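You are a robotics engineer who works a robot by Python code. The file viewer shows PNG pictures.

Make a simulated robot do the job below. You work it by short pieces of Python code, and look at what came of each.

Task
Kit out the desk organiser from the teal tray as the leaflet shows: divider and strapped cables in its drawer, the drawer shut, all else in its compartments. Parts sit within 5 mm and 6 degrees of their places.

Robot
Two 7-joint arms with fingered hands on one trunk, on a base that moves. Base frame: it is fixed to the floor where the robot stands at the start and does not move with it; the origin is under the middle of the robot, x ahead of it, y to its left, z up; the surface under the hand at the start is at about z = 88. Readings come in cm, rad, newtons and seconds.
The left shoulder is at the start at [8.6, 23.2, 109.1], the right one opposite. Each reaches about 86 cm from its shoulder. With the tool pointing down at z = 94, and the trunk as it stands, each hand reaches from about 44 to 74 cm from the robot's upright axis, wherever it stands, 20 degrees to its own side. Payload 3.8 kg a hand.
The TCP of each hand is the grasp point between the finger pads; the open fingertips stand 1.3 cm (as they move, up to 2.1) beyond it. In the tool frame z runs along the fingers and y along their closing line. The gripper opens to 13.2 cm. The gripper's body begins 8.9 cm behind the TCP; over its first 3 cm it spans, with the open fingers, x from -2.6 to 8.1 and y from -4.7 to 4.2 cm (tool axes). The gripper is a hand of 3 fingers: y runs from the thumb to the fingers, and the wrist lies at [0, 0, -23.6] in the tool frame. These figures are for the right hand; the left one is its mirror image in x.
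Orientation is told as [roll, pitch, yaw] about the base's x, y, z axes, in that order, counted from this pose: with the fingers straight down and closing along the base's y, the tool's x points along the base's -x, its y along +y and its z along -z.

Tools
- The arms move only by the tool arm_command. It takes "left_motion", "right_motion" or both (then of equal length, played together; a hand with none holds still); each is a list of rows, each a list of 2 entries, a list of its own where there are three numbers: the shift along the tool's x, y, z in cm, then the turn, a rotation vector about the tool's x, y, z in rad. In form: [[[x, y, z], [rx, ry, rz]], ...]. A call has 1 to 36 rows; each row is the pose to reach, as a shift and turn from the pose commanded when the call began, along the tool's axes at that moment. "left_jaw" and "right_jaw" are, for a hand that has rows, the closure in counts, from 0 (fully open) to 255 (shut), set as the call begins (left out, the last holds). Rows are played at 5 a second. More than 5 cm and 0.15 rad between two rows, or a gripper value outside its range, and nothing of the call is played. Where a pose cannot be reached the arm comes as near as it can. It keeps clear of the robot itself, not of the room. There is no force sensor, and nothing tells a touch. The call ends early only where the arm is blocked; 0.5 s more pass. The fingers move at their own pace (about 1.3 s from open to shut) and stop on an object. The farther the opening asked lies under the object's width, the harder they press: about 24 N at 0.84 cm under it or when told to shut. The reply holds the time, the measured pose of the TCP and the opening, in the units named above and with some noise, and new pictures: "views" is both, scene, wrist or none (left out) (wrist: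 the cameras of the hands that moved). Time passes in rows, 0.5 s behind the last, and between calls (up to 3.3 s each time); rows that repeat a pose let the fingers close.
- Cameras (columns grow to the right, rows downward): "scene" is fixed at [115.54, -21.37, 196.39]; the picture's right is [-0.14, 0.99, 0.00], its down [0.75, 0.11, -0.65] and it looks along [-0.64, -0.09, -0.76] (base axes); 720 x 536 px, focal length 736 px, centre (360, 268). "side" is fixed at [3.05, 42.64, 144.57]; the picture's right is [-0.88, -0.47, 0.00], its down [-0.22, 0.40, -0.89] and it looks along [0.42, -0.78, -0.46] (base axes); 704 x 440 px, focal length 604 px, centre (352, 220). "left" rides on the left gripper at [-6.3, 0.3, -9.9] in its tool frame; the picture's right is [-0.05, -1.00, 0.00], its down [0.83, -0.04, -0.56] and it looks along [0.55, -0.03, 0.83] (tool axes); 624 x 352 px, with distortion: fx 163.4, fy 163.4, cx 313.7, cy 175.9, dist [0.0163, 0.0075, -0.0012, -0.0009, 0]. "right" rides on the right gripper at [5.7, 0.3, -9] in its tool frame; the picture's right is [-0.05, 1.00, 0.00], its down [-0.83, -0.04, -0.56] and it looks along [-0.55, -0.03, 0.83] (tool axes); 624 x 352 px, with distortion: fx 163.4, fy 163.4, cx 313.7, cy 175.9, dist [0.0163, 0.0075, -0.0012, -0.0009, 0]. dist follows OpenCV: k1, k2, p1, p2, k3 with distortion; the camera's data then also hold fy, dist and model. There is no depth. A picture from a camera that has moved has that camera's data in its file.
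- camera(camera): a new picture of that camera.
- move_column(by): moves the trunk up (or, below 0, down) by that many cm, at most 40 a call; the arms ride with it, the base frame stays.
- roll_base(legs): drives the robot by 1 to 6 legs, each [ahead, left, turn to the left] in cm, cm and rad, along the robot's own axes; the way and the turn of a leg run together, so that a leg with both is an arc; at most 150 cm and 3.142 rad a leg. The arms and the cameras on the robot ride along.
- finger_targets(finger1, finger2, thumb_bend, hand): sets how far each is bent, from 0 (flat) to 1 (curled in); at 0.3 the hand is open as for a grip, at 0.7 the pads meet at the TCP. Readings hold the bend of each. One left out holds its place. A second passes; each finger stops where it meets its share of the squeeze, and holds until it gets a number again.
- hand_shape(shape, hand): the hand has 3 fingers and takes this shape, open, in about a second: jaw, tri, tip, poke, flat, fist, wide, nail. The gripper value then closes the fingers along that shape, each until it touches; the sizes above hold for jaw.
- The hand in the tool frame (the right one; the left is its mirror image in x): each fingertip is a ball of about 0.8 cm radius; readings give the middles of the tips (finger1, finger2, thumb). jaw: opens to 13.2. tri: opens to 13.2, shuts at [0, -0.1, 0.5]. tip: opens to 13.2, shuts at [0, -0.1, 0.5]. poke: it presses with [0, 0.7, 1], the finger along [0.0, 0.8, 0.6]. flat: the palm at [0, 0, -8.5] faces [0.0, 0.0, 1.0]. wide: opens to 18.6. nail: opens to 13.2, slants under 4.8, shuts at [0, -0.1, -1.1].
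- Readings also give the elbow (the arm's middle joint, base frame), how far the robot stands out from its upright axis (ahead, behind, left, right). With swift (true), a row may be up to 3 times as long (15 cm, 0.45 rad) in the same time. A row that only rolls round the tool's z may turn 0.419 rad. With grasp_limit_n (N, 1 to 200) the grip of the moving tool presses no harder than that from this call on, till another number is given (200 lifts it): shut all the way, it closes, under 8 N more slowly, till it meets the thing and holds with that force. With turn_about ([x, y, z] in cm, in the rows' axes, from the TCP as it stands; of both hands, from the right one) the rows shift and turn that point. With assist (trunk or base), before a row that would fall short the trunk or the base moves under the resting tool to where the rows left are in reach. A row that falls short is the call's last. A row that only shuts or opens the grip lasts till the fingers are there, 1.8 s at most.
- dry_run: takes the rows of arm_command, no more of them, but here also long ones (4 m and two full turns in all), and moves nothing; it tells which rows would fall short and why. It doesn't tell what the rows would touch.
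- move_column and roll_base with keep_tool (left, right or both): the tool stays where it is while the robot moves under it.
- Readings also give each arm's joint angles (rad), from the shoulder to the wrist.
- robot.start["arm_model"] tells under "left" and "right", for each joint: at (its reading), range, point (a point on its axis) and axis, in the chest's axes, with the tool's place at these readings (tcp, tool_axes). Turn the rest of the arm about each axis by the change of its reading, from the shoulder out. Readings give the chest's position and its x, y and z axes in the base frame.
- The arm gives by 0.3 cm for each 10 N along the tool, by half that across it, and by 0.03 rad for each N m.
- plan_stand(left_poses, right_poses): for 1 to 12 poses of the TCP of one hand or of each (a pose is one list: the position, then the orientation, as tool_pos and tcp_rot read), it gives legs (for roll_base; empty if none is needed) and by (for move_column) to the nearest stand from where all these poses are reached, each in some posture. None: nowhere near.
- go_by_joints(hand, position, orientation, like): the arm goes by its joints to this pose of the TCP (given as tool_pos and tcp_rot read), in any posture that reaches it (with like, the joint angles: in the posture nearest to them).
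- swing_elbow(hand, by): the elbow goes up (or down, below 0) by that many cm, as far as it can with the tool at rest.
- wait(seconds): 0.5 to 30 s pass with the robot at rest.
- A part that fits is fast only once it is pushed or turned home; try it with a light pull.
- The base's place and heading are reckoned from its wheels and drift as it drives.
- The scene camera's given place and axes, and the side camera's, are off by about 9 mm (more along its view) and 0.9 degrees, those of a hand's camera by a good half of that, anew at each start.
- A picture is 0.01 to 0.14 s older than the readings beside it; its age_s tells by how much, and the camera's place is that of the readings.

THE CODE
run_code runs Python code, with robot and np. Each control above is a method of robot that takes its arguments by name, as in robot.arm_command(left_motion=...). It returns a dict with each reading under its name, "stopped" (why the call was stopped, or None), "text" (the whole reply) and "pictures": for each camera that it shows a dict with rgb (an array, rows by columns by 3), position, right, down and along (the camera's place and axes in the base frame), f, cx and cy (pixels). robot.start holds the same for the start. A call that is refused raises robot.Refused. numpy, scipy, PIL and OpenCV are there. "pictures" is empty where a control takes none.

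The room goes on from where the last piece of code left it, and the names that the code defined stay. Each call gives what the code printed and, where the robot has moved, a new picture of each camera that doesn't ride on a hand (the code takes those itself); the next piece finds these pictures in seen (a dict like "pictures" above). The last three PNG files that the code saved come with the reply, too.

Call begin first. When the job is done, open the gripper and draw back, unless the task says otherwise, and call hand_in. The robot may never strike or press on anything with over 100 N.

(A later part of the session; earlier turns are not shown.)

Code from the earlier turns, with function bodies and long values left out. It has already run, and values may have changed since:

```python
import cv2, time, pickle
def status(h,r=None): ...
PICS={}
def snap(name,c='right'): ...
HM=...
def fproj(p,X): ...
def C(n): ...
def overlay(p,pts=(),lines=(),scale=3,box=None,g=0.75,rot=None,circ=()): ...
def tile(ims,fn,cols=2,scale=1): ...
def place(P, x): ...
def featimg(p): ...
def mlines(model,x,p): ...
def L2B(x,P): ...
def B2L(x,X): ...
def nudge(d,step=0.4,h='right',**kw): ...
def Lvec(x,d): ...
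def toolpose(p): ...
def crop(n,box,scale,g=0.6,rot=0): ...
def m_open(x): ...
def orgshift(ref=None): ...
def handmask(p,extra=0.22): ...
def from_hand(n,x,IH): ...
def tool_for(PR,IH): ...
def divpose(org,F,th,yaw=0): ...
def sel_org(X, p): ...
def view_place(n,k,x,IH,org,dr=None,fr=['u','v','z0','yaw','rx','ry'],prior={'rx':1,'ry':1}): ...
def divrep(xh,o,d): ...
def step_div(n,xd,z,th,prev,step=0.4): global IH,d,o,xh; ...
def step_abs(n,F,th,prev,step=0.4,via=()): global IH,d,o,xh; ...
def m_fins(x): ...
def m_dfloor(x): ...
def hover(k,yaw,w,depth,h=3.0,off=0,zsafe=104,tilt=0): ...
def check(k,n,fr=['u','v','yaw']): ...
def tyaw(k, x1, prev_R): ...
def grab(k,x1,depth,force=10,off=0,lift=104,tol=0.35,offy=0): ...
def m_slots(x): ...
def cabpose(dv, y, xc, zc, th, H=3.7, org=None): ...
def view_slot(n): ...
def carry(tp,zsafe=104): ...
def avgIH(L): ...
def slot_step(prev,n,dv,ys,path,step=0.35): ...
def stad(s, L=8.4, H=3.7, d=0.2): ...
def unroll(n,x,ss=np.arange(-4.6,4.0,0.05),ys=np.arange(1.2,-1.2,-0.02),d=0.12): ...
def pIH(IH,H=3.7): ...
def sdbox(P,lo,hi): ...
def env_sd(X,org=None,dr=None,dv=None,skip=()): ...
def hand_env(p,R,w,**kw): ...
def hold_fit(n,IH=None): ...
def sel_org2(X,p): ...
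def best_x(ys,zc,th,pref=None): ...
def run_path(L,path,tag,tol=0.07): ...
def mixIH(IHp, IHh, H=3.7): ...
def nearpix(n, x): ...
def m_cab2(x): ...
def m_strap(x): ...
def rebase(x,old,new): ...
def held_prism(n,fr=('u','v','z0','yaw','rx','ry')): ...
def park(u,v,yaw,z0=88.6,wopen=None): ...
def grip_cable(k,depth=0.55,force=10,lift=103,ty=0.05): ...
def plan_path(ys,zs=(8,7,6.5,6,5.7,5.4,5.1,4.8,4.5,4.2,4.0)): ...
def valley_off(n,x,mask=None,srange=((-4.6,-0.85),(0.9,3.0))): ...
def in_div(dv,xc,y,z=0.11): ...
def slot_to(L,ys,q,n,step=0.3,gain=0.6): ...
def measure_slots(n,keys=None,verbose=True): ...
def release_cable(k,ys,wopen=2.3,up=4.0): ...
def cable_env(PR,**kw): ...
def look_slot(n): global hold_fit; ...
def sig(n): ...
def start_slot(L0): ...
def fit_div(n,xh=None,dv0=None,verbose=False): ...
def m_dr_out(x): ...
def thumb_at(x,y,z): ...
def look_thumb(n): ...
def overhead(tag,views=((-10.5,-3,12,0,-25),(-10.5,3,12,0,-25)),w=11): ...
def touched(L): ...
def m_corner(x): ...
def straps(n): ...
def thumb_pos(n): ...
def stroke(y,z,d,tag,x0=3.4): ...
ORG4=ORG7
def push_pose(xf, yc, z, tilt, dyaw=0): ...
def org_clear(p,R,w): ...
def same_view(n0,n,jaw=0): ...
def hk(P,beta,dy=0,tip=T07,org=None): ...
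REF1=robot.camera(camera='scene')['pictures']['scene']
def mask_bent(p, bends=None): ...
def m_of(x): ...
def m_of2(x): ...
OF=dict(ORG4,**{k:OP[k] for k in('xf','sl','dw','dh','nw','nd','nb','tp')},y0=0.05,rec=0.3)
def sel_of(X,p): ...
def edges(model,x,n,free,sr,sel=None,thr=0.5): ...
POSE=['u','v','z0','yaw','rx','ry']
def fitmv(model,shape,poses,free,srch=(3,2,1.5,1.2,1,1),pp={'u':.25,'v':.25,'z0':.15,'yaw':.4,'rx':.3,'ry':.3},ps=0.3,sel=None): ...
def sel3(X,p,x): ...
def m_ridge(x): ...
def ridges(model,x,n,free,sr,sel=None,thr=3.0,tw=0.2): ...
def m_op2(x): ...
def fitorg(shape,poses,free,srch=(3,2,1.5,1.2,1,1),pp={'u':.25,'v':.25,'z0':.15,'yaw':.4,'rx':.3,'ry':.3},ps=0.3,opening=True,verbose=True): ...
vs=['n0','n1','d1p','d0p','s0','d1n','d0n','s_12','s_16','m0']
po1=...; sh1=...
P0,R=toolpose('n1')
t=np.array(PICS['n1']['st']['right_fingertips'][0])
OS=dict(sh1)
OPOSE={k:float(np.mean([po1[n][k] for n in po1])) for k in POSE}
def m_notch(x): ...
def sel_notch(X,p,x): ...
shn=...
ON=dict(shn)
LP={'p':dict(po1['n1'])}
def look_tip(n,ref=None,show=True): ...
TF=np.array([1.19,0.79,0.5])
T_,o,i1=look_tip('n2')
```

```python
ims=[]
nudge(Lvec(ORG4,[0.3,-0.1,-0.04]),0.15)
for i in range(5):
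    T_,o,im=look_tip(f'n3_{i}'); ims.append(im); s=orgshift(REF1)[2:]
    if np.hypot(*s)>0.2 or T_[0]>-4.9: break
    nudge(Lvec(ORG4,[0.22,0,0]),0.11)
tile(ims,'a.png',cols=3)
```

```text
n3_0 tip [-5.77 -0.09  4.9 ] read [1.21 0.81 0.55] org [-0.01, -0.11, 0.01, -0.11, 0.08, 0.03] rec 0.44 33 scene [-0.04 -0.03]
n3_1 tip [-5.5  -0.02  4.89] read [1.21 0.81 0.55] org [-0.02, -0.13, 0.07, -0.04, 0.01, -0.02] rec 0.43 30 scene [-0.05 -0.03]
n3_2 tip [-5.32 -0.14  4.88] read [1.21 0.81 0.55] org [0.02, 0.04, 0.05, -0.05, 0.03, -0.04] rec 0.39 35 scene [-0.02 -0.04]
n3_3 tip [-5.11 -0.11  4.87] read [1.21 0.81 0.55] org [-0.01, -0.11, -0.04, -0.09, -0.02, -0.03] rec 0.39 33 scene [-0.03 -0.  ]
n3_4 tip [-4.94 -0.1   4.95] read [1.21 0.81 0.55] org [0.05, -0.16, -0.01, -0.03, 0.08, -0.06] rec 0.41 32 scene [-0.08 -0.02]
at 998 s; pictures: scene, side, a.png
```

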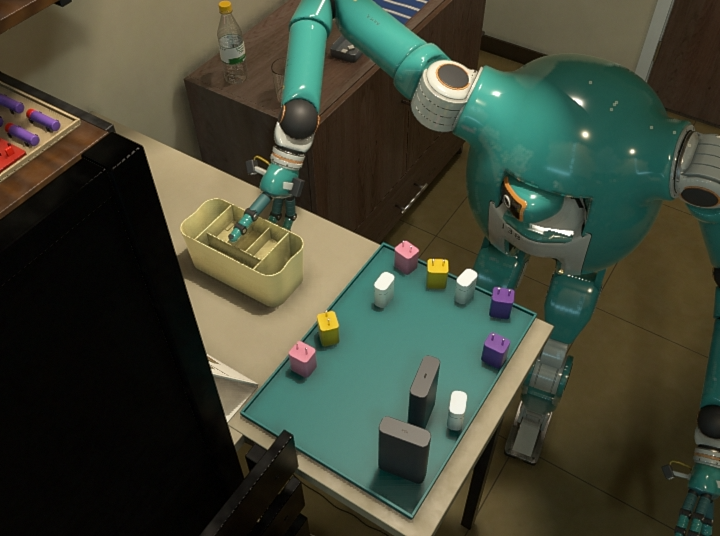

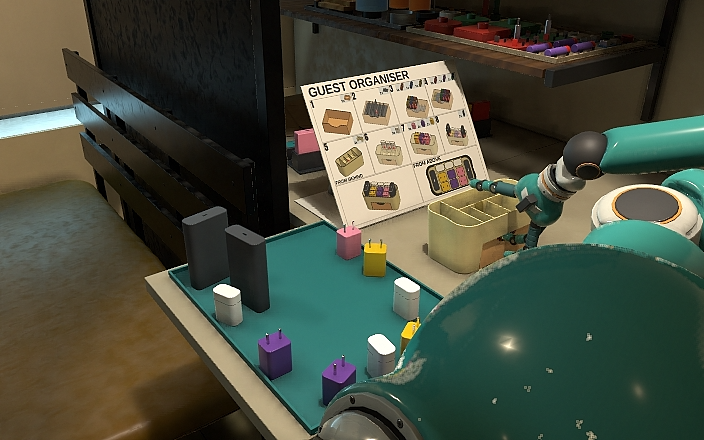

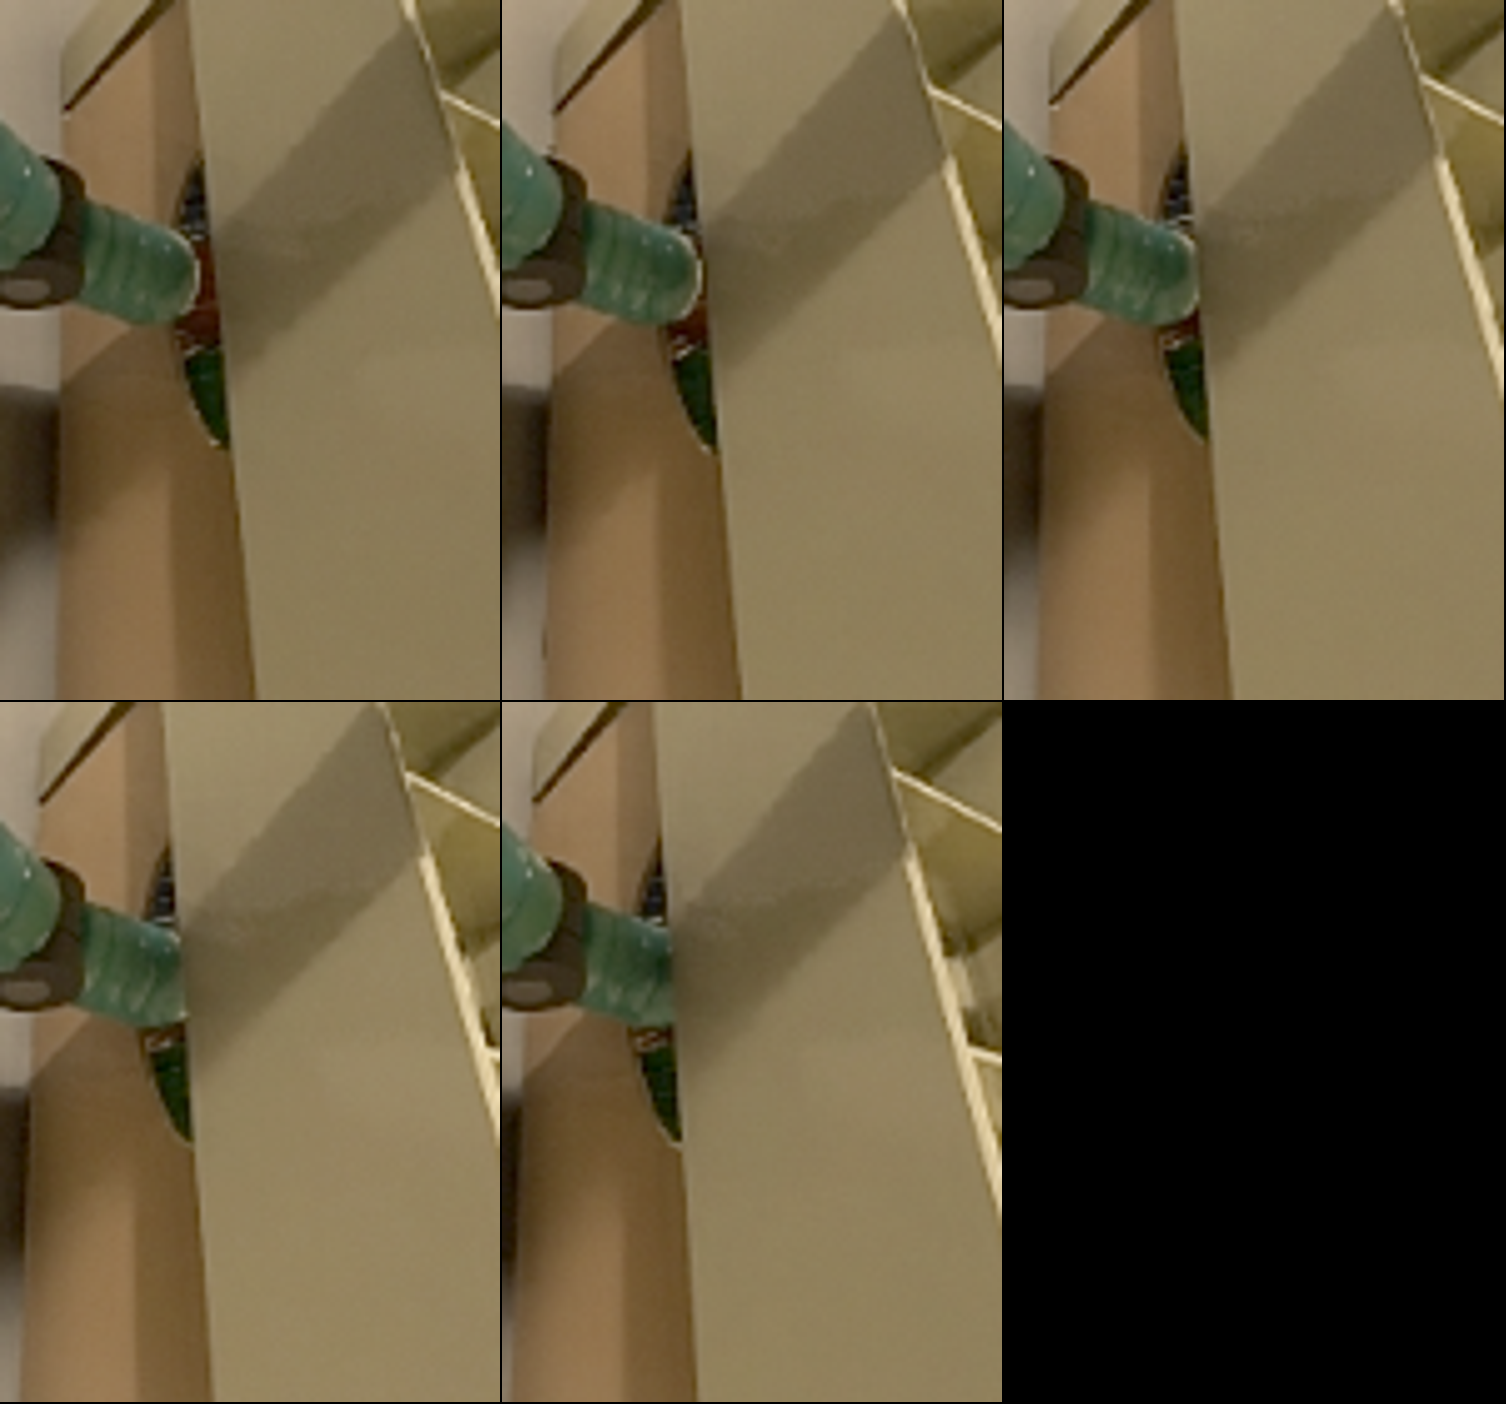

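```python
def tipshift(n0,n1,box=(275,175,305,205)):
    # image shift of the finger's last joint (rotated-picture box)
    a=cv2.cvtColor(PICS[n0]['rgb'][::-1,::-1].copy(),cv2.COLOR_RGB2GRAY).astype(np.float32); b=cv2.cvtColor(PICS[n1]['rgb'][::-1,::-1].copy(),cv2.COLOR_RGB2GRAY).astype(np.float32)
    a=a[box[1]:box[3],box[0]:box[2]]; b=b[box[1]:box[3],box[0]:box[2]]; W=np.eye(2,3,dtype=np.float32)
    try: cv2.findTransformECC(a,b,W,cv2.MOTION_TRANSLATION,(3,50,1e-5),None,1)
    except Exception: return None
    return W[:,2].round(2)
ims=[]
T_,o,im=look_tip('n4_0'); ims.append(im)
for i in range(1,4):
    nudge([0,0,-0.11],0.11)
    T_,o,im=look_tip(f'n4_{i}'); ims.append(im); print(tipshift('n4_0',f'n4_{i}',(272,178,294,202)),status('right')[:110])
tile(ims,'a.png',cols=3)
```

```text
n4_0 tip [-4.72 -0.14  4.88] read [1.21 0.81 0.55] org [0.0, -0.14, 0.08, -0.07, 0.03, -0.08] rec 0.41 33 scene [-0.08 -0.  ]
n4_1 tip [-4.74 -0.13  4.86] read [1.19 0.75 0.58] org [0.01, -0.14, 0.08, -0.09, 0.02, -0.09] rec 0.42 32 scene [-0.07  0.02]
[ 0.99 -0.02] right t=999.8 pos [ 24.35 -54.03  93.5 ] err [ 0.3   0.04 -0.19] rot_err [-0.003, -0.004, -0.005] w 9.64 q [1.
n4_2 tip [-4.73 -0.13  4.79] read [1.29 0.72 0.47] org [0.04, -0.17, -0.03, -0.04, 0.09, -0.04] rec 0.41 29 scene [-0.07 -0.  ]
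[ 0.25 -0.3 ] right t=1000.8 pos [ 24.36 -54.04  93.43] err [ 0.31  0.03 -0.15] rot_err [-0.003, -0.004, -0.005] w 9.63 q [1
n4_3 tip [-4.69 -0.13  4.78] read [1.29 0.72 0.47] org [0.05, -0.16, -0.02, -0.05, 0.08, -0.05] rec 0.4 30 scene [-0.04 -0.01]
[ 0.97 -0.22] right t=1002.0 pos [ 24.19 -54.21  93.49] err [ 0.14 -0.14  0.02] rot_err [-0.003, -0.004, -0.005] w 9.59 q [1
at 1002 s; pictures: scene, side, a.png
```

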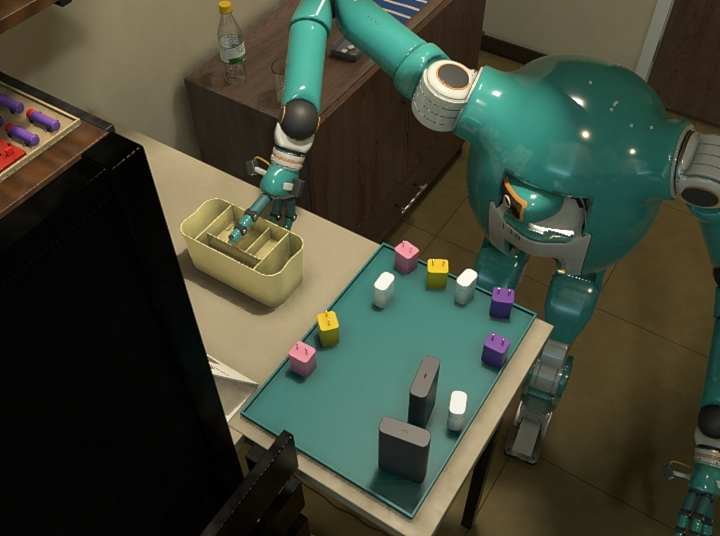

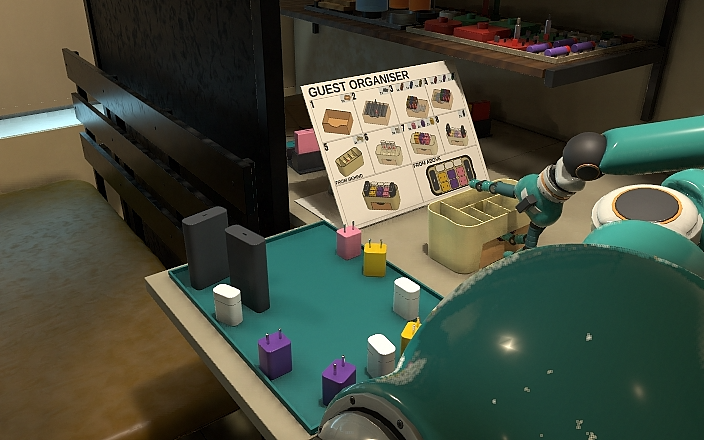

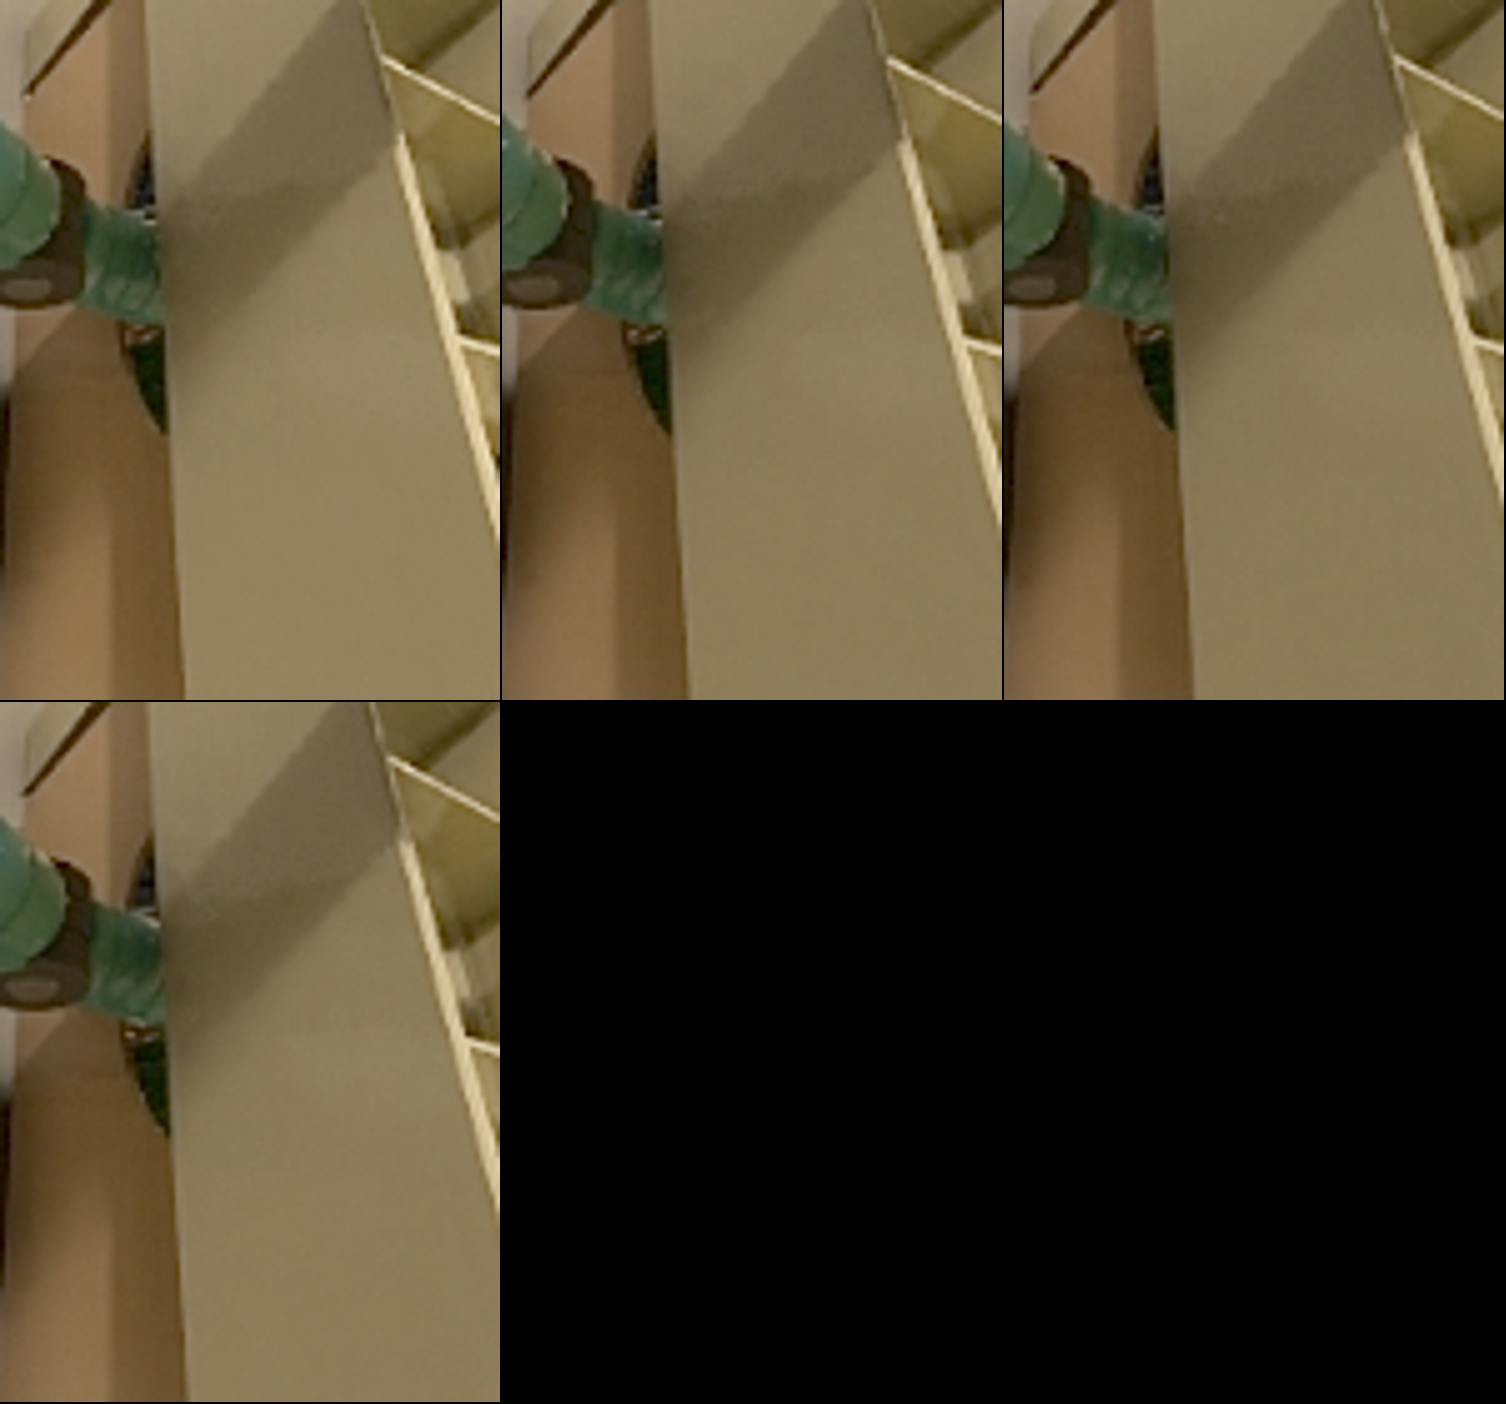

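```python
ims=[]
for i in range(2):
    nudge(Lvec(ORG4,[-0.1,0.02,0]),0.06)
    T_,o,im=look_tip(f'n5_{i}'); ims.append(im); print(tipshift('n4_0',f'n5_{i}',(272,178,294,202)),status('right')[:110])
tile([crop('n4_3',(275,140,375,280),5)]+ims,'a.png',cols=3)
```

```text
n5_0 tip [-4.73 -0.13  4.78] read [1.29 0.72 0.47] org [0.05, -0.17, -0.03, -0.05, 0.09, -0.04] rec 0.41 30 scene [-0.02 -0.  ]
[ 1.05 -0.19] right t=1003.2 pos [ 24.15 -54.2   93.49] err [ 0.19 -0.2   0.02] rot_err [-0.003, -0.005, -0.002] w 9.58 q [1
n5_1 tip [-4.79 -0.1   4.77] read [1.29 0.72 0.47] org [0.05, -0.02, -0.01, -0.06, -0.0, 0.02] rec 0.4 35 scene [-0.07 -0.  ]
[ 1.35 -0.23] right t=1004.2 pos [ 24.2  -54.22  93.55] err [ 0.32 -0.28  0.08] rot_err [-0.003, -0.007, -0.002] w 9.58 q [1
at 1004 s; pictures: scene, side, a.png
```

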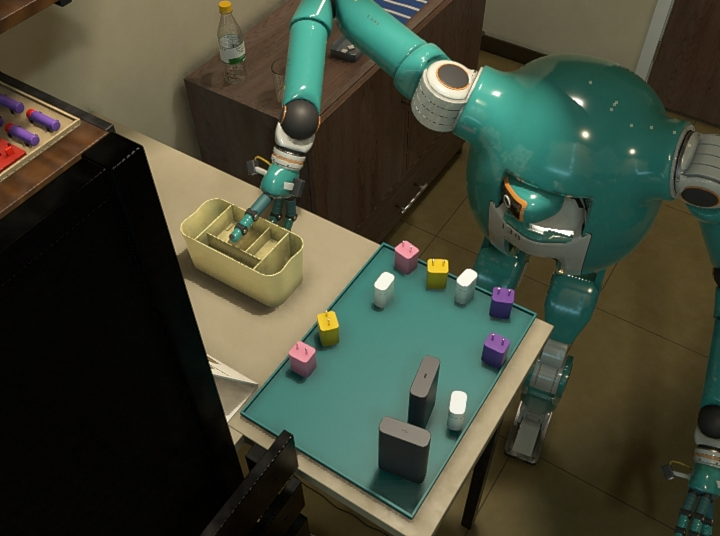

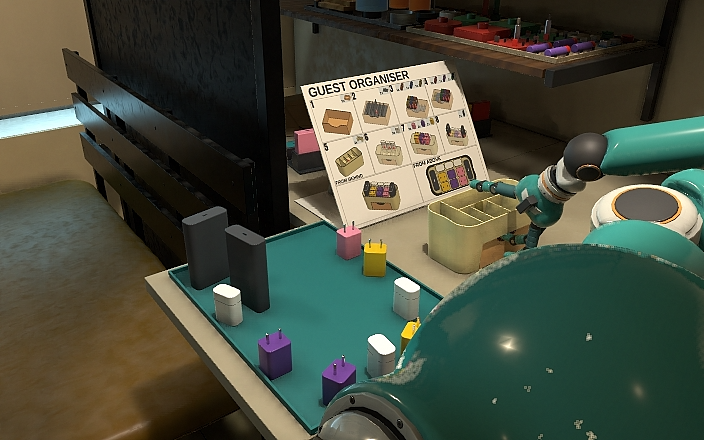

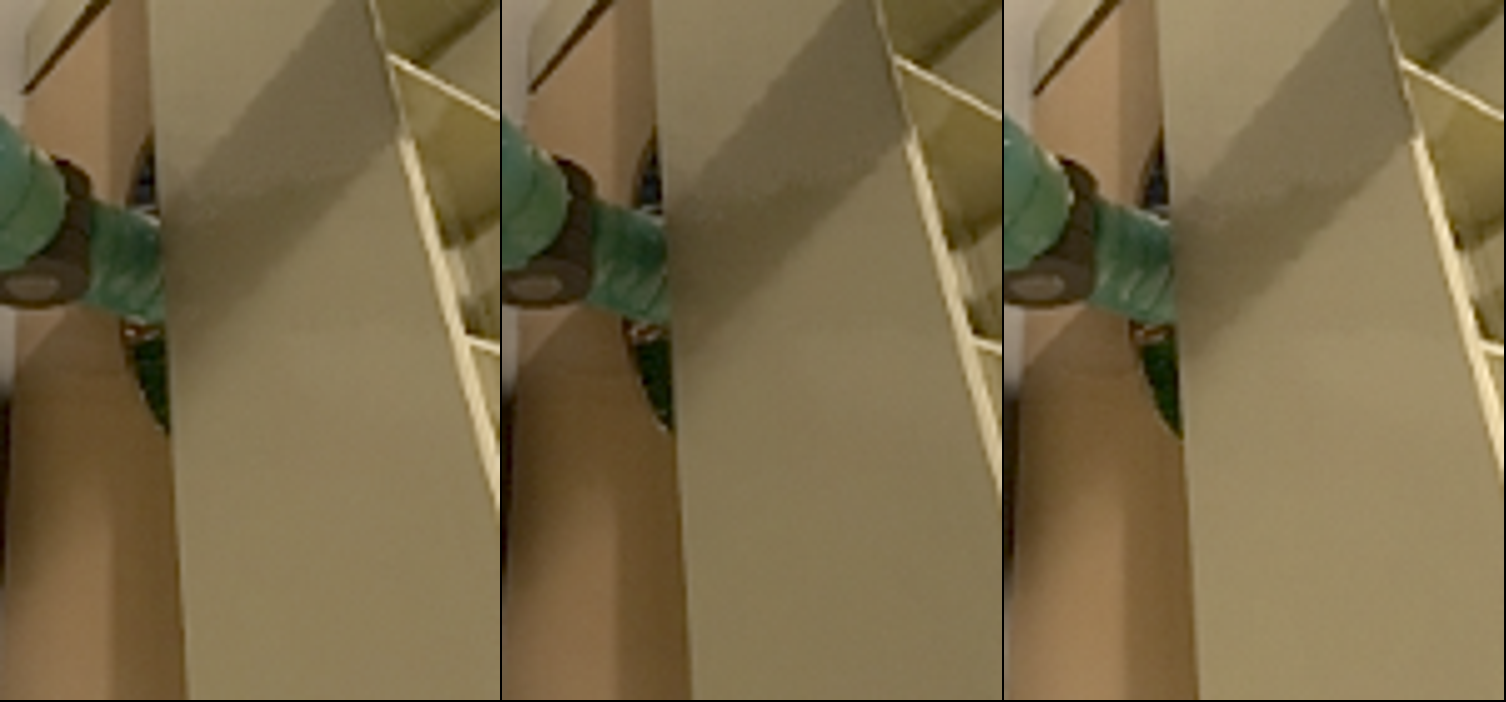

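```python
def shadow_w(n,o):
    # z of the lintel's shadow edge on the drawer face, at y=-5..-3.3
    zs=np.arange(2.0,5.8,0.02); prof=[]
    g=PICS[n]['rgb'].astype(np.float32)
    for y in np.linspace(-5.3,-3.3,12):
        X=np.array([L2B(o,[-5.0,y,z]) for z in zs]); uv=fproj(C(n),X)[0].astype(np.float32)
        prof.append(cv2.remap(g,uv[None,:,0],uv[None,:,1],cv2.INTER_CUBIC)[0])
    pr=np.mean(prof,0); d=np.gradient(cv2.GaussianBlur(pr[:,:1],(1,0),sigmaX=0,sigmaY=4)[:,0]); k=np.argmin(d[zs<5.0]); return round(zs[k],2)
ims=[]
for i in range(2,7):
    nudge(Lvec(ORG4,[-0.09,0.01,0]),0.05)
    T_,o,im=look_tip(f'n5_{i}'); ims.append(im); sw=shadow_w(f'n5_{i}',o); print('shadow z',sw,'start',shadow_w('n5_0',o),tipshift('n4_0',f'n5_{i}',(272,178,294,202)),status('right')[:110])
    if i==2: sw0=shadow_w('n5_1',o)
    if sw>sw0+0.3 or np.hypot(*orgshift(REF1)[2:])>0.35: break
tile([crop('n4_3',(275,140,375,280),5)]+ims,'a.png',cols=3)
```

```text
n5_2 tip [-4.89 -0.05  4.76] read [1.29 0.72 0.47] org [-0.05, -0.07, 0.02, 0.02, 0.05, -0.08] rec 0.39 31 scene [-0.08 -0.03]
shadow z 3.76 start 3.9 [ 1.5  -0.22] right t=1005.3 pos [ 24.08 -54.08  93.38] err [ 0.27 -0.18 -0.09] rot_err [-0.005, -0.005, -0.003] w 9.53 q [1
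n5_3 tip [-4.98 -0.    4.75] read [1.29 0.72 0.47] org [-0.03, -0.06, 0.16, 0.03, 0.06, -0.02] rec 0.39 33 scene [-0.07 -0.01]
shadow z 3.82 start 3.72 [ 1.44 -0.21] right t=1006.3 pos [ 24.01 -53.91  93.42] err [ 0.28 -0.06 -0.05] rot_err [-0.003, -0.004, -0.002] w 9.53 q [1
n5_4 tip [-5.1  -0.02  4.73] read [1.29 0.72 0.47] org [-0.0, -0.06, 0.03, -0.03, 0.05, 0.02] rec 0.41 24 scene [-0.08  0.03]
shadow z 3.76 start 3.8 [ 1.28 -0.25] right t=1007.5 pos [ 23.9  -53.88  93.48] err [ 0.25 -0.08  0.01] rot_err [-0.004, -0.006, -0.003] w 9.54 q [1
n5_5 tip [-5.24 -0.03  4.75] read [1.29 0.72 0.47] org [0.13, -0.18, 0.05, -0.03, -0.05, -0.05] rec 0.4 32 scene [ 0.01 -0.01]
shadow z 3.78 start 3.58 [ 0.69 -0.08] right t=1008.6 pos [ 23.88 -53.85  93.45] err [ 0.31 -0.1  -0.02] rot_err [-0.004, -0.006, -0.003] w 9.61 q [1
n5_6 tip [-5.24 -0.03  4.74] read [1.29 0.72 0.47] org [0.13, -0.18, 0.04, -0.04, -0.05, -0.05] rec 0.4 32 scene [-0.04 -0.  ]
shadow z 3.78 start 3.6 [ 0.68 -0.08] right t=1009.5 pos [ 23.88 -53.84  93.44] err [ 0.38 -0.13 -0.03] rot_err [-0.004, -0.006, -0.003] w 9.61 q [1
at 1010 s; pictures: scene, side, a.png
```

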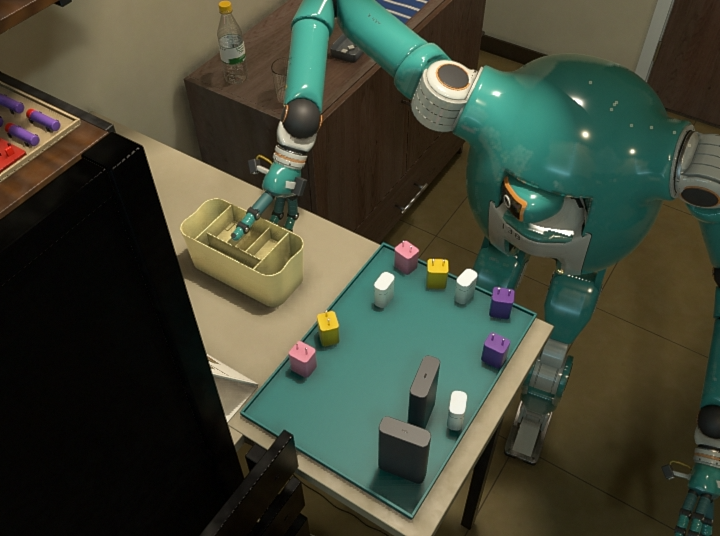

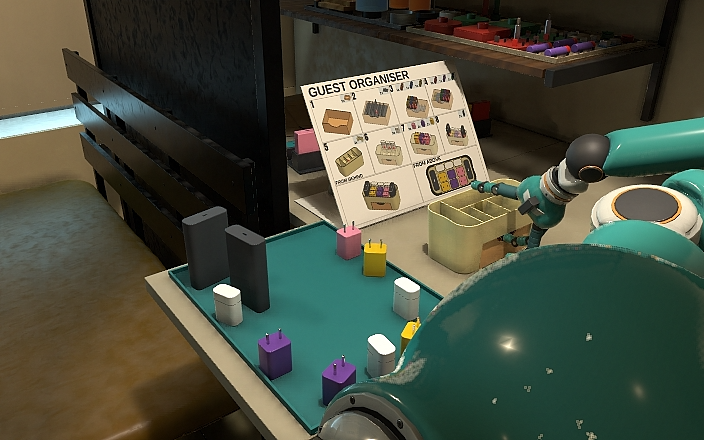

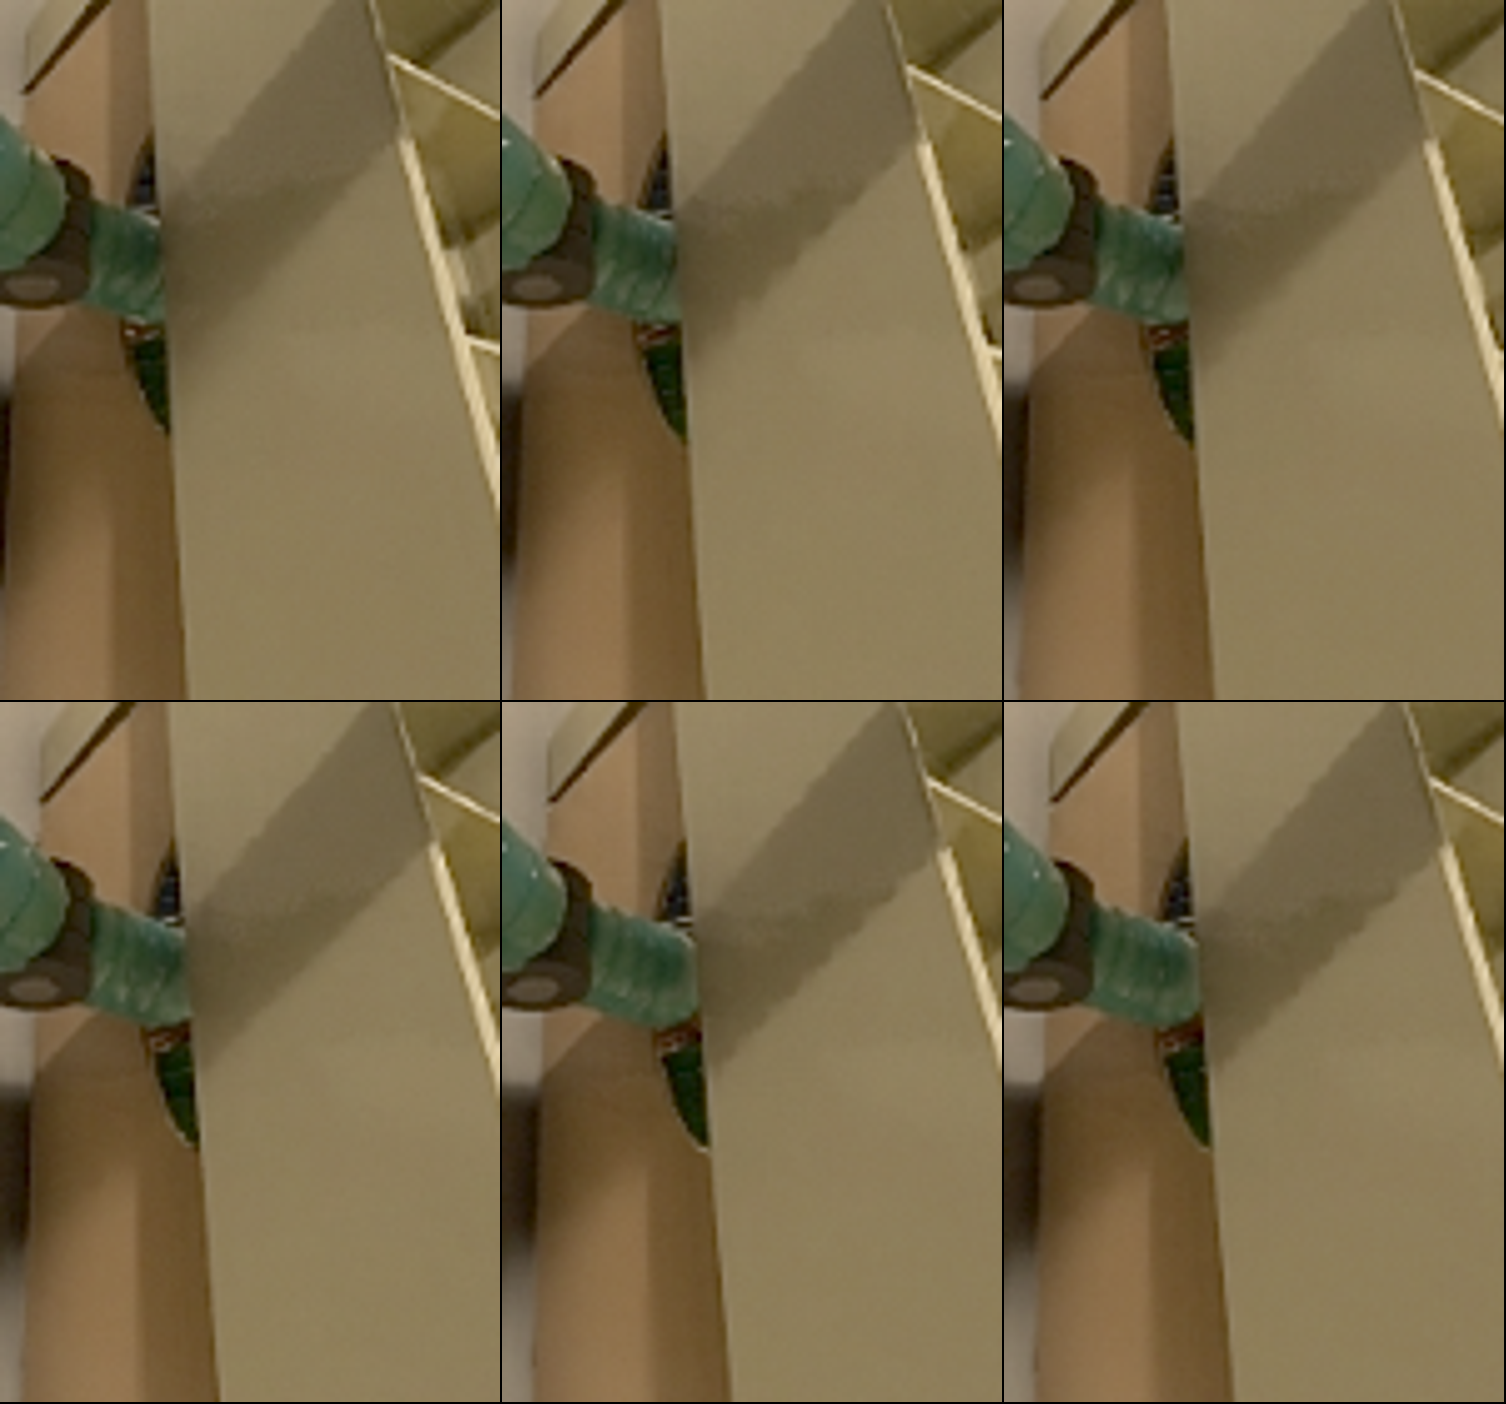

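```python
nudge([0,0,0.33],0.11); T_,o,im=look_tip('n6_0'); ims=[im]
for i in range(1,5):
    nudge(Lvec(ORG4,[0.2,-0.01,0]),0.1); T_,o,im=look_tip(f'n6_{i}'); print('shadow',shadow_w(f'n6_{i}',o),tipshift('n4_0',f'n6_{i}',(272,178,294,202)))
    if np.hypot(*orgshift(REF1)[2:])>0.25 or T_[0]>-4.68: break
ims.append(im)
tile(ims,'a.png',cols=2)
```

```text
n6_0 tip [-5.38  0.03  4.84] read [1.19 0.87 0.61] org [0.0, -0.14, 0.0, -0.03, -0.03, -0.04] rec 0.42 25 scene [-0.07  0.01]
n6_1 tip [-5.16 -0.02  4.91] read [1.17 0.83 0.52] org [0.13, -0.23, -0.09, -0.01, -0.08, -0.02] rec 0.4 35 scene [-0.03 -0.06]
shadow 3.76 [-0.68 -0.18]
n6_2 tip [-4.92 -0.07  4.9 ] read [1.17 0.83 0.52] org [-0.05, 0.02, 0.04, -0.03, 0.03, -0.05] rec 0.43 33 scene [-0.02 -0.04]
shadow 3.78 [-0.67 -0.17]
n6_3 tip [-4.69 -0.02  4.89] read [1.17 0.83 0.52] org [-0.04, -0.09, 0.09, -0.05, 0.03, -0.01] rec 0.44 33 scene [-0.05 -0.03]
shadow 3.74 [-0.69 -0.14]
n6_4 tip [-4.5  -0.01  4.89] read [1.17 0.83 0.52] org [0.09, 0.03, 0.02, -0.07, -0.0, 0.05] rec 0.39 31 scene [-0.04 -0.02]
shadow 3.76 [-0.71 -0.15]
at 1017 s; pictures: scene, side, a.png
```

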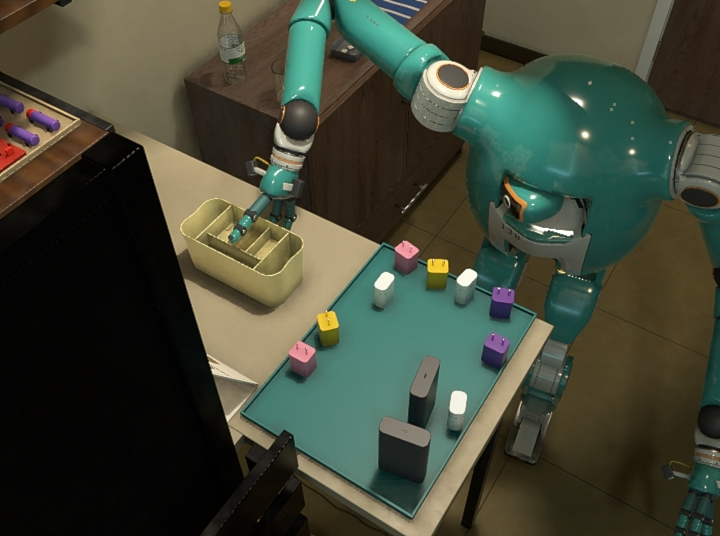

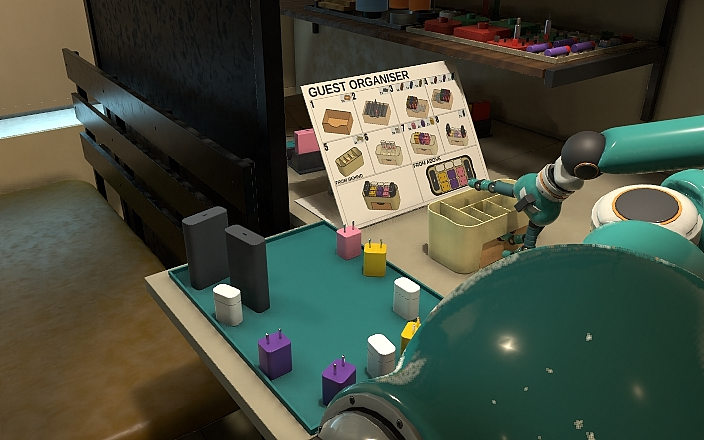

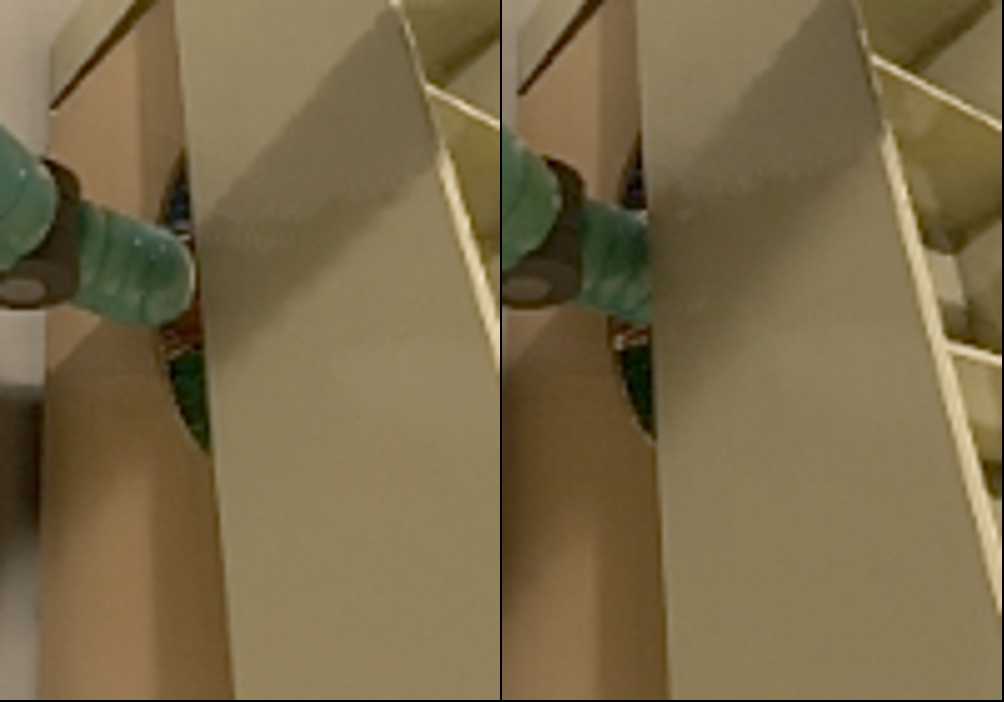

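```python
nudge(Lvec(ORG4,[-0.1,0,-0.3]),0.11); nudge([0,0,-0.35],0.12)
T_,o,im=look_tip('n7_0'); ims=[im]; print('shadow',shadow_w('n7_0',o),tipshift('n4_0','n7_0',(272,178,294,202)),status('right')[:110])
for i in range(1,7):
    nudge(Lvec(ORG4,[-0.09,0.01,0]),0.05)
    T_,o,im=look_tip(f'n7_{i}'); sw=shadow_w(f'n7_{i}',o); print('shadow z',sw,tipshift('n4_0',f'n7_{i}',(272,178,294,202)),status('right')[:110])
    if sw>4.1 or np.hypot(*orgshift(REF1)[2:])>0.35 or T_[0]<-5.05: break
ims.append(im)
tile(ims,'a.png',cols=2)
```

```text
n7_0 tip [-4.61  0.04  4.47] read [1.18 0.38 0.36] org [0.05, -0.15, -0.01, -0.03, -0.02, 0.02] rec 0.4 36 scene [-0.   -0.06]
shadow 3.78 [ 3.37 -0.65] right t=1019.1 pos [ 24.36 -54.01  93.21] err [0.25 0.03 0.06] rot_err [-0.004, -0.006, -0.002] w 9.27 q [1.90
n7_1 tip [-4.63  0.05  4.47] read [1.18 0.38 0.36] org [0.05, -0.15, -0.01, -0.02, -0.02, 0.02] rec 0.4 31 scene [ 0.01 -0.01]
shadow z 3.78 [ 3.43 -0.66] right t=1020.2 pos [ 24.35 -53.99  93.21] err [0.31 0.   0.06] rot_err [-0.004, -0.006, -0.002] w 9.28 q [1.90
n7_2 tip [-4.7   0.04  4.36] read [1.19 0.23 0.15] org [0.01, -0.1, 0.05, -0.06, -0.03, -0.04] rec 0.41 28 scene [-0.08 -0.02]
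shadow z 3.86 [ 4.15 -0.81] right t=1021.5 pos [ 24.27 -53.95  93.13] err [ 0.31 -0.   -0.02] rot_err [-0.002, -0.007, 0.0] w 9.2 q [1.901
n7_3 tip [-4.86  0.    4.4 ] read [1.2  0.49 0.23] org [0.05, -0.13, 0.02, 0.01, 0.12, 0.03] rec 0.38 30 scene [ 0.03 -0.05]
shadow z 4.1 [ 3.49 -0.81] right t=1022.9 pos [ 24.13 -53.8   93.19] err [0.25 0.1  0.04] rot_err [-0.001, -0.005, -0.002] w 9.23 q [1.89
n7_4 tip [-4.87  0.01  4.4 ] read [1.2  0.49 0.23] org [0.04, -0.12, 0.01, 0.02, 0.13, 0.03] rec 0.39 33 scene [-0.01 -0.05]
shadow z 4.1 [ 3.5  -0.86] right t=1023.8 pos [ 24.13 -53.8   93.19] err [0.33 0.05 0.04] rot_err [-0.001, -0.005, -0.002] w 9.24 q [1.89
n7_5 tip [-5.02  0.02  4.43] read [1.25 0.45 0.31] org [-0.14, -0.02, -0.07, -0.04, 0.03, 0.0] rec 0.37 27 scene [-0.01 -0.01]
shadow z 4.1 [ 2.85 -0.78] right t=1025.1 pos [ 23.94 -53.88  93.11] err [ 0.21 -0.08 -0.04] rot_err [-0.001, -0.005, -0.002] w 9.27 q [1
n7_6 tip [-5.11  0.09  4.42] read [1.23 0.4  0.21] org [0.06, -0.01, 0.0, -0.09, 0.03, -0.05] rec 0.37 21 scene [-0.06 -0.02]
shadow z 4.1 [ 2.87 -0.77] right t=1026.3 pos [ 23.85 -53.79  93.05] err [ 0.2  -0.03 -0.1 ] rot_err [-0.003, -0.007, -0.001] w 9.27 q [1
at 1026 s; pictures: scene, side, a.png
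```

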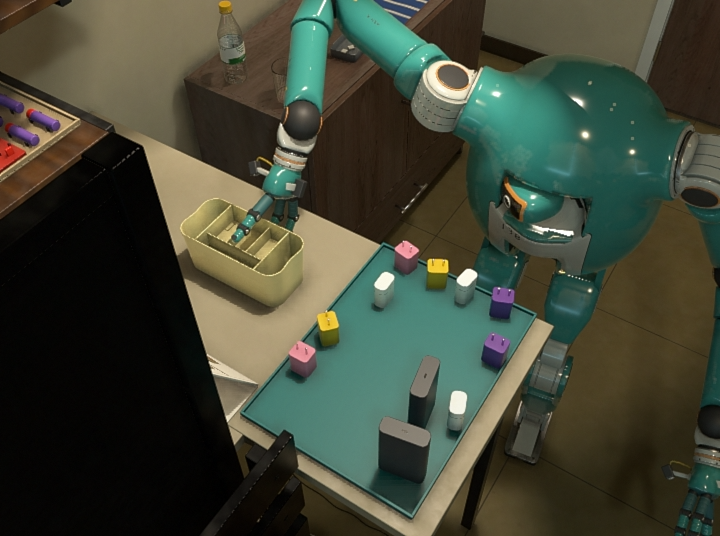

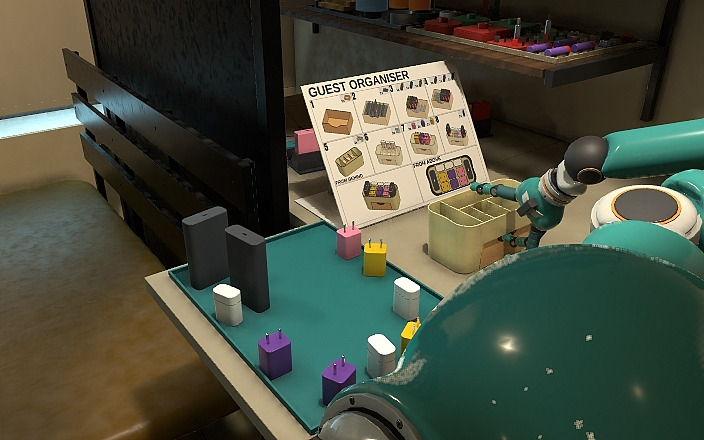

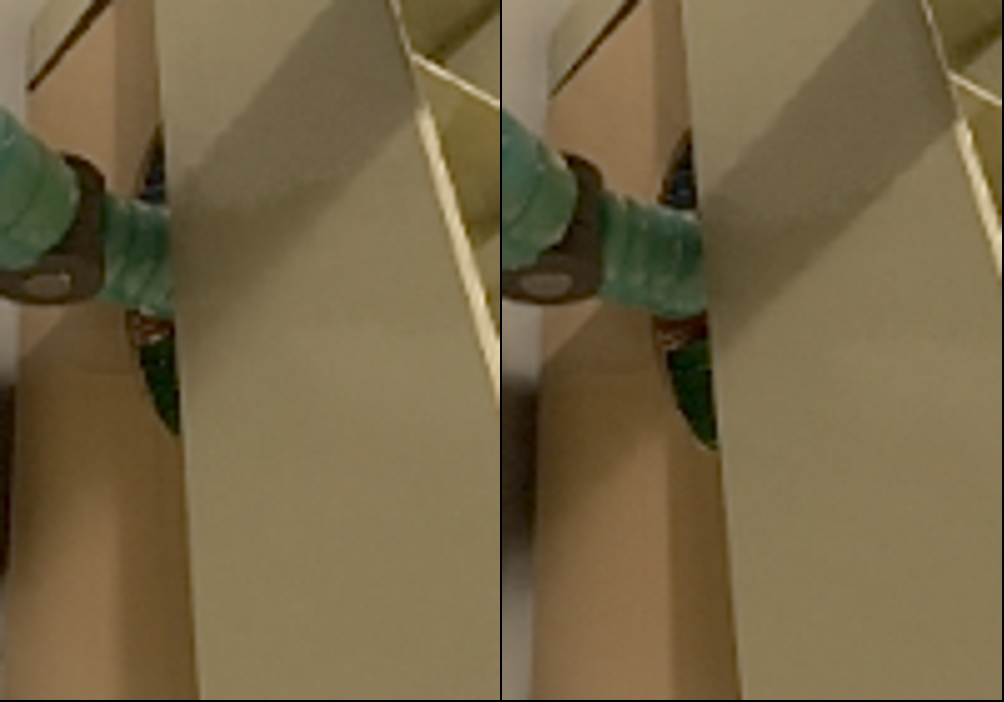

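```python
nudge([0,0,0.65],0.15); T_,o,im=look_tip('n8_0'); print('shadow',shadow_w('n8_0',o))
for i in range(1,6):
    nudge(Lvec(ORG4,[min(0.25,max(0.1,-4.62-T_[0])),-0.02,0]),0.1); T_,o,im=look_tip(f'n8_{i}'); print('shadow',shadow_w(f'n8_{i}',o),tipshift('n4_0',f'n8_{i}',(272,178,294,202)))
    if np.hypot(*orgshift(REF1)[2:])>0.25 or T_[0]>-4.7: break
im.save('a.png')
```

```text
n8_0 tip [-5.14  0.02  4.85] read [1.19 0.72 0.58] org [0.16, -0.06, 0.05, -0.04, 0.06, -0.07] rec 0.38 26 scene [-0.02 -0.03]
shadow 4.08
n8_1 tip [-4.91 -0.05  4.89] read [1.16 0.8  0.5 ] org [-0.04, -0.04, -0.07, -0.01, 0.02, -0.02] rec 0.38 26 scene [-0.04 -0.01]
shadow 4.08 [ 0.34 -0.01]
n8_2 tip [-4.64  0.02  4.9 ] read [1.16 0.8  0.5 ] org [0.11, -0.03, -0.03, 0.04, 0.02, 0.06] rec 0.39 29 scene [-0.08 -0.01]
shadow 4.04 [0.32 0.03]
at 1031 s; pictures: scene, side, a.png
```

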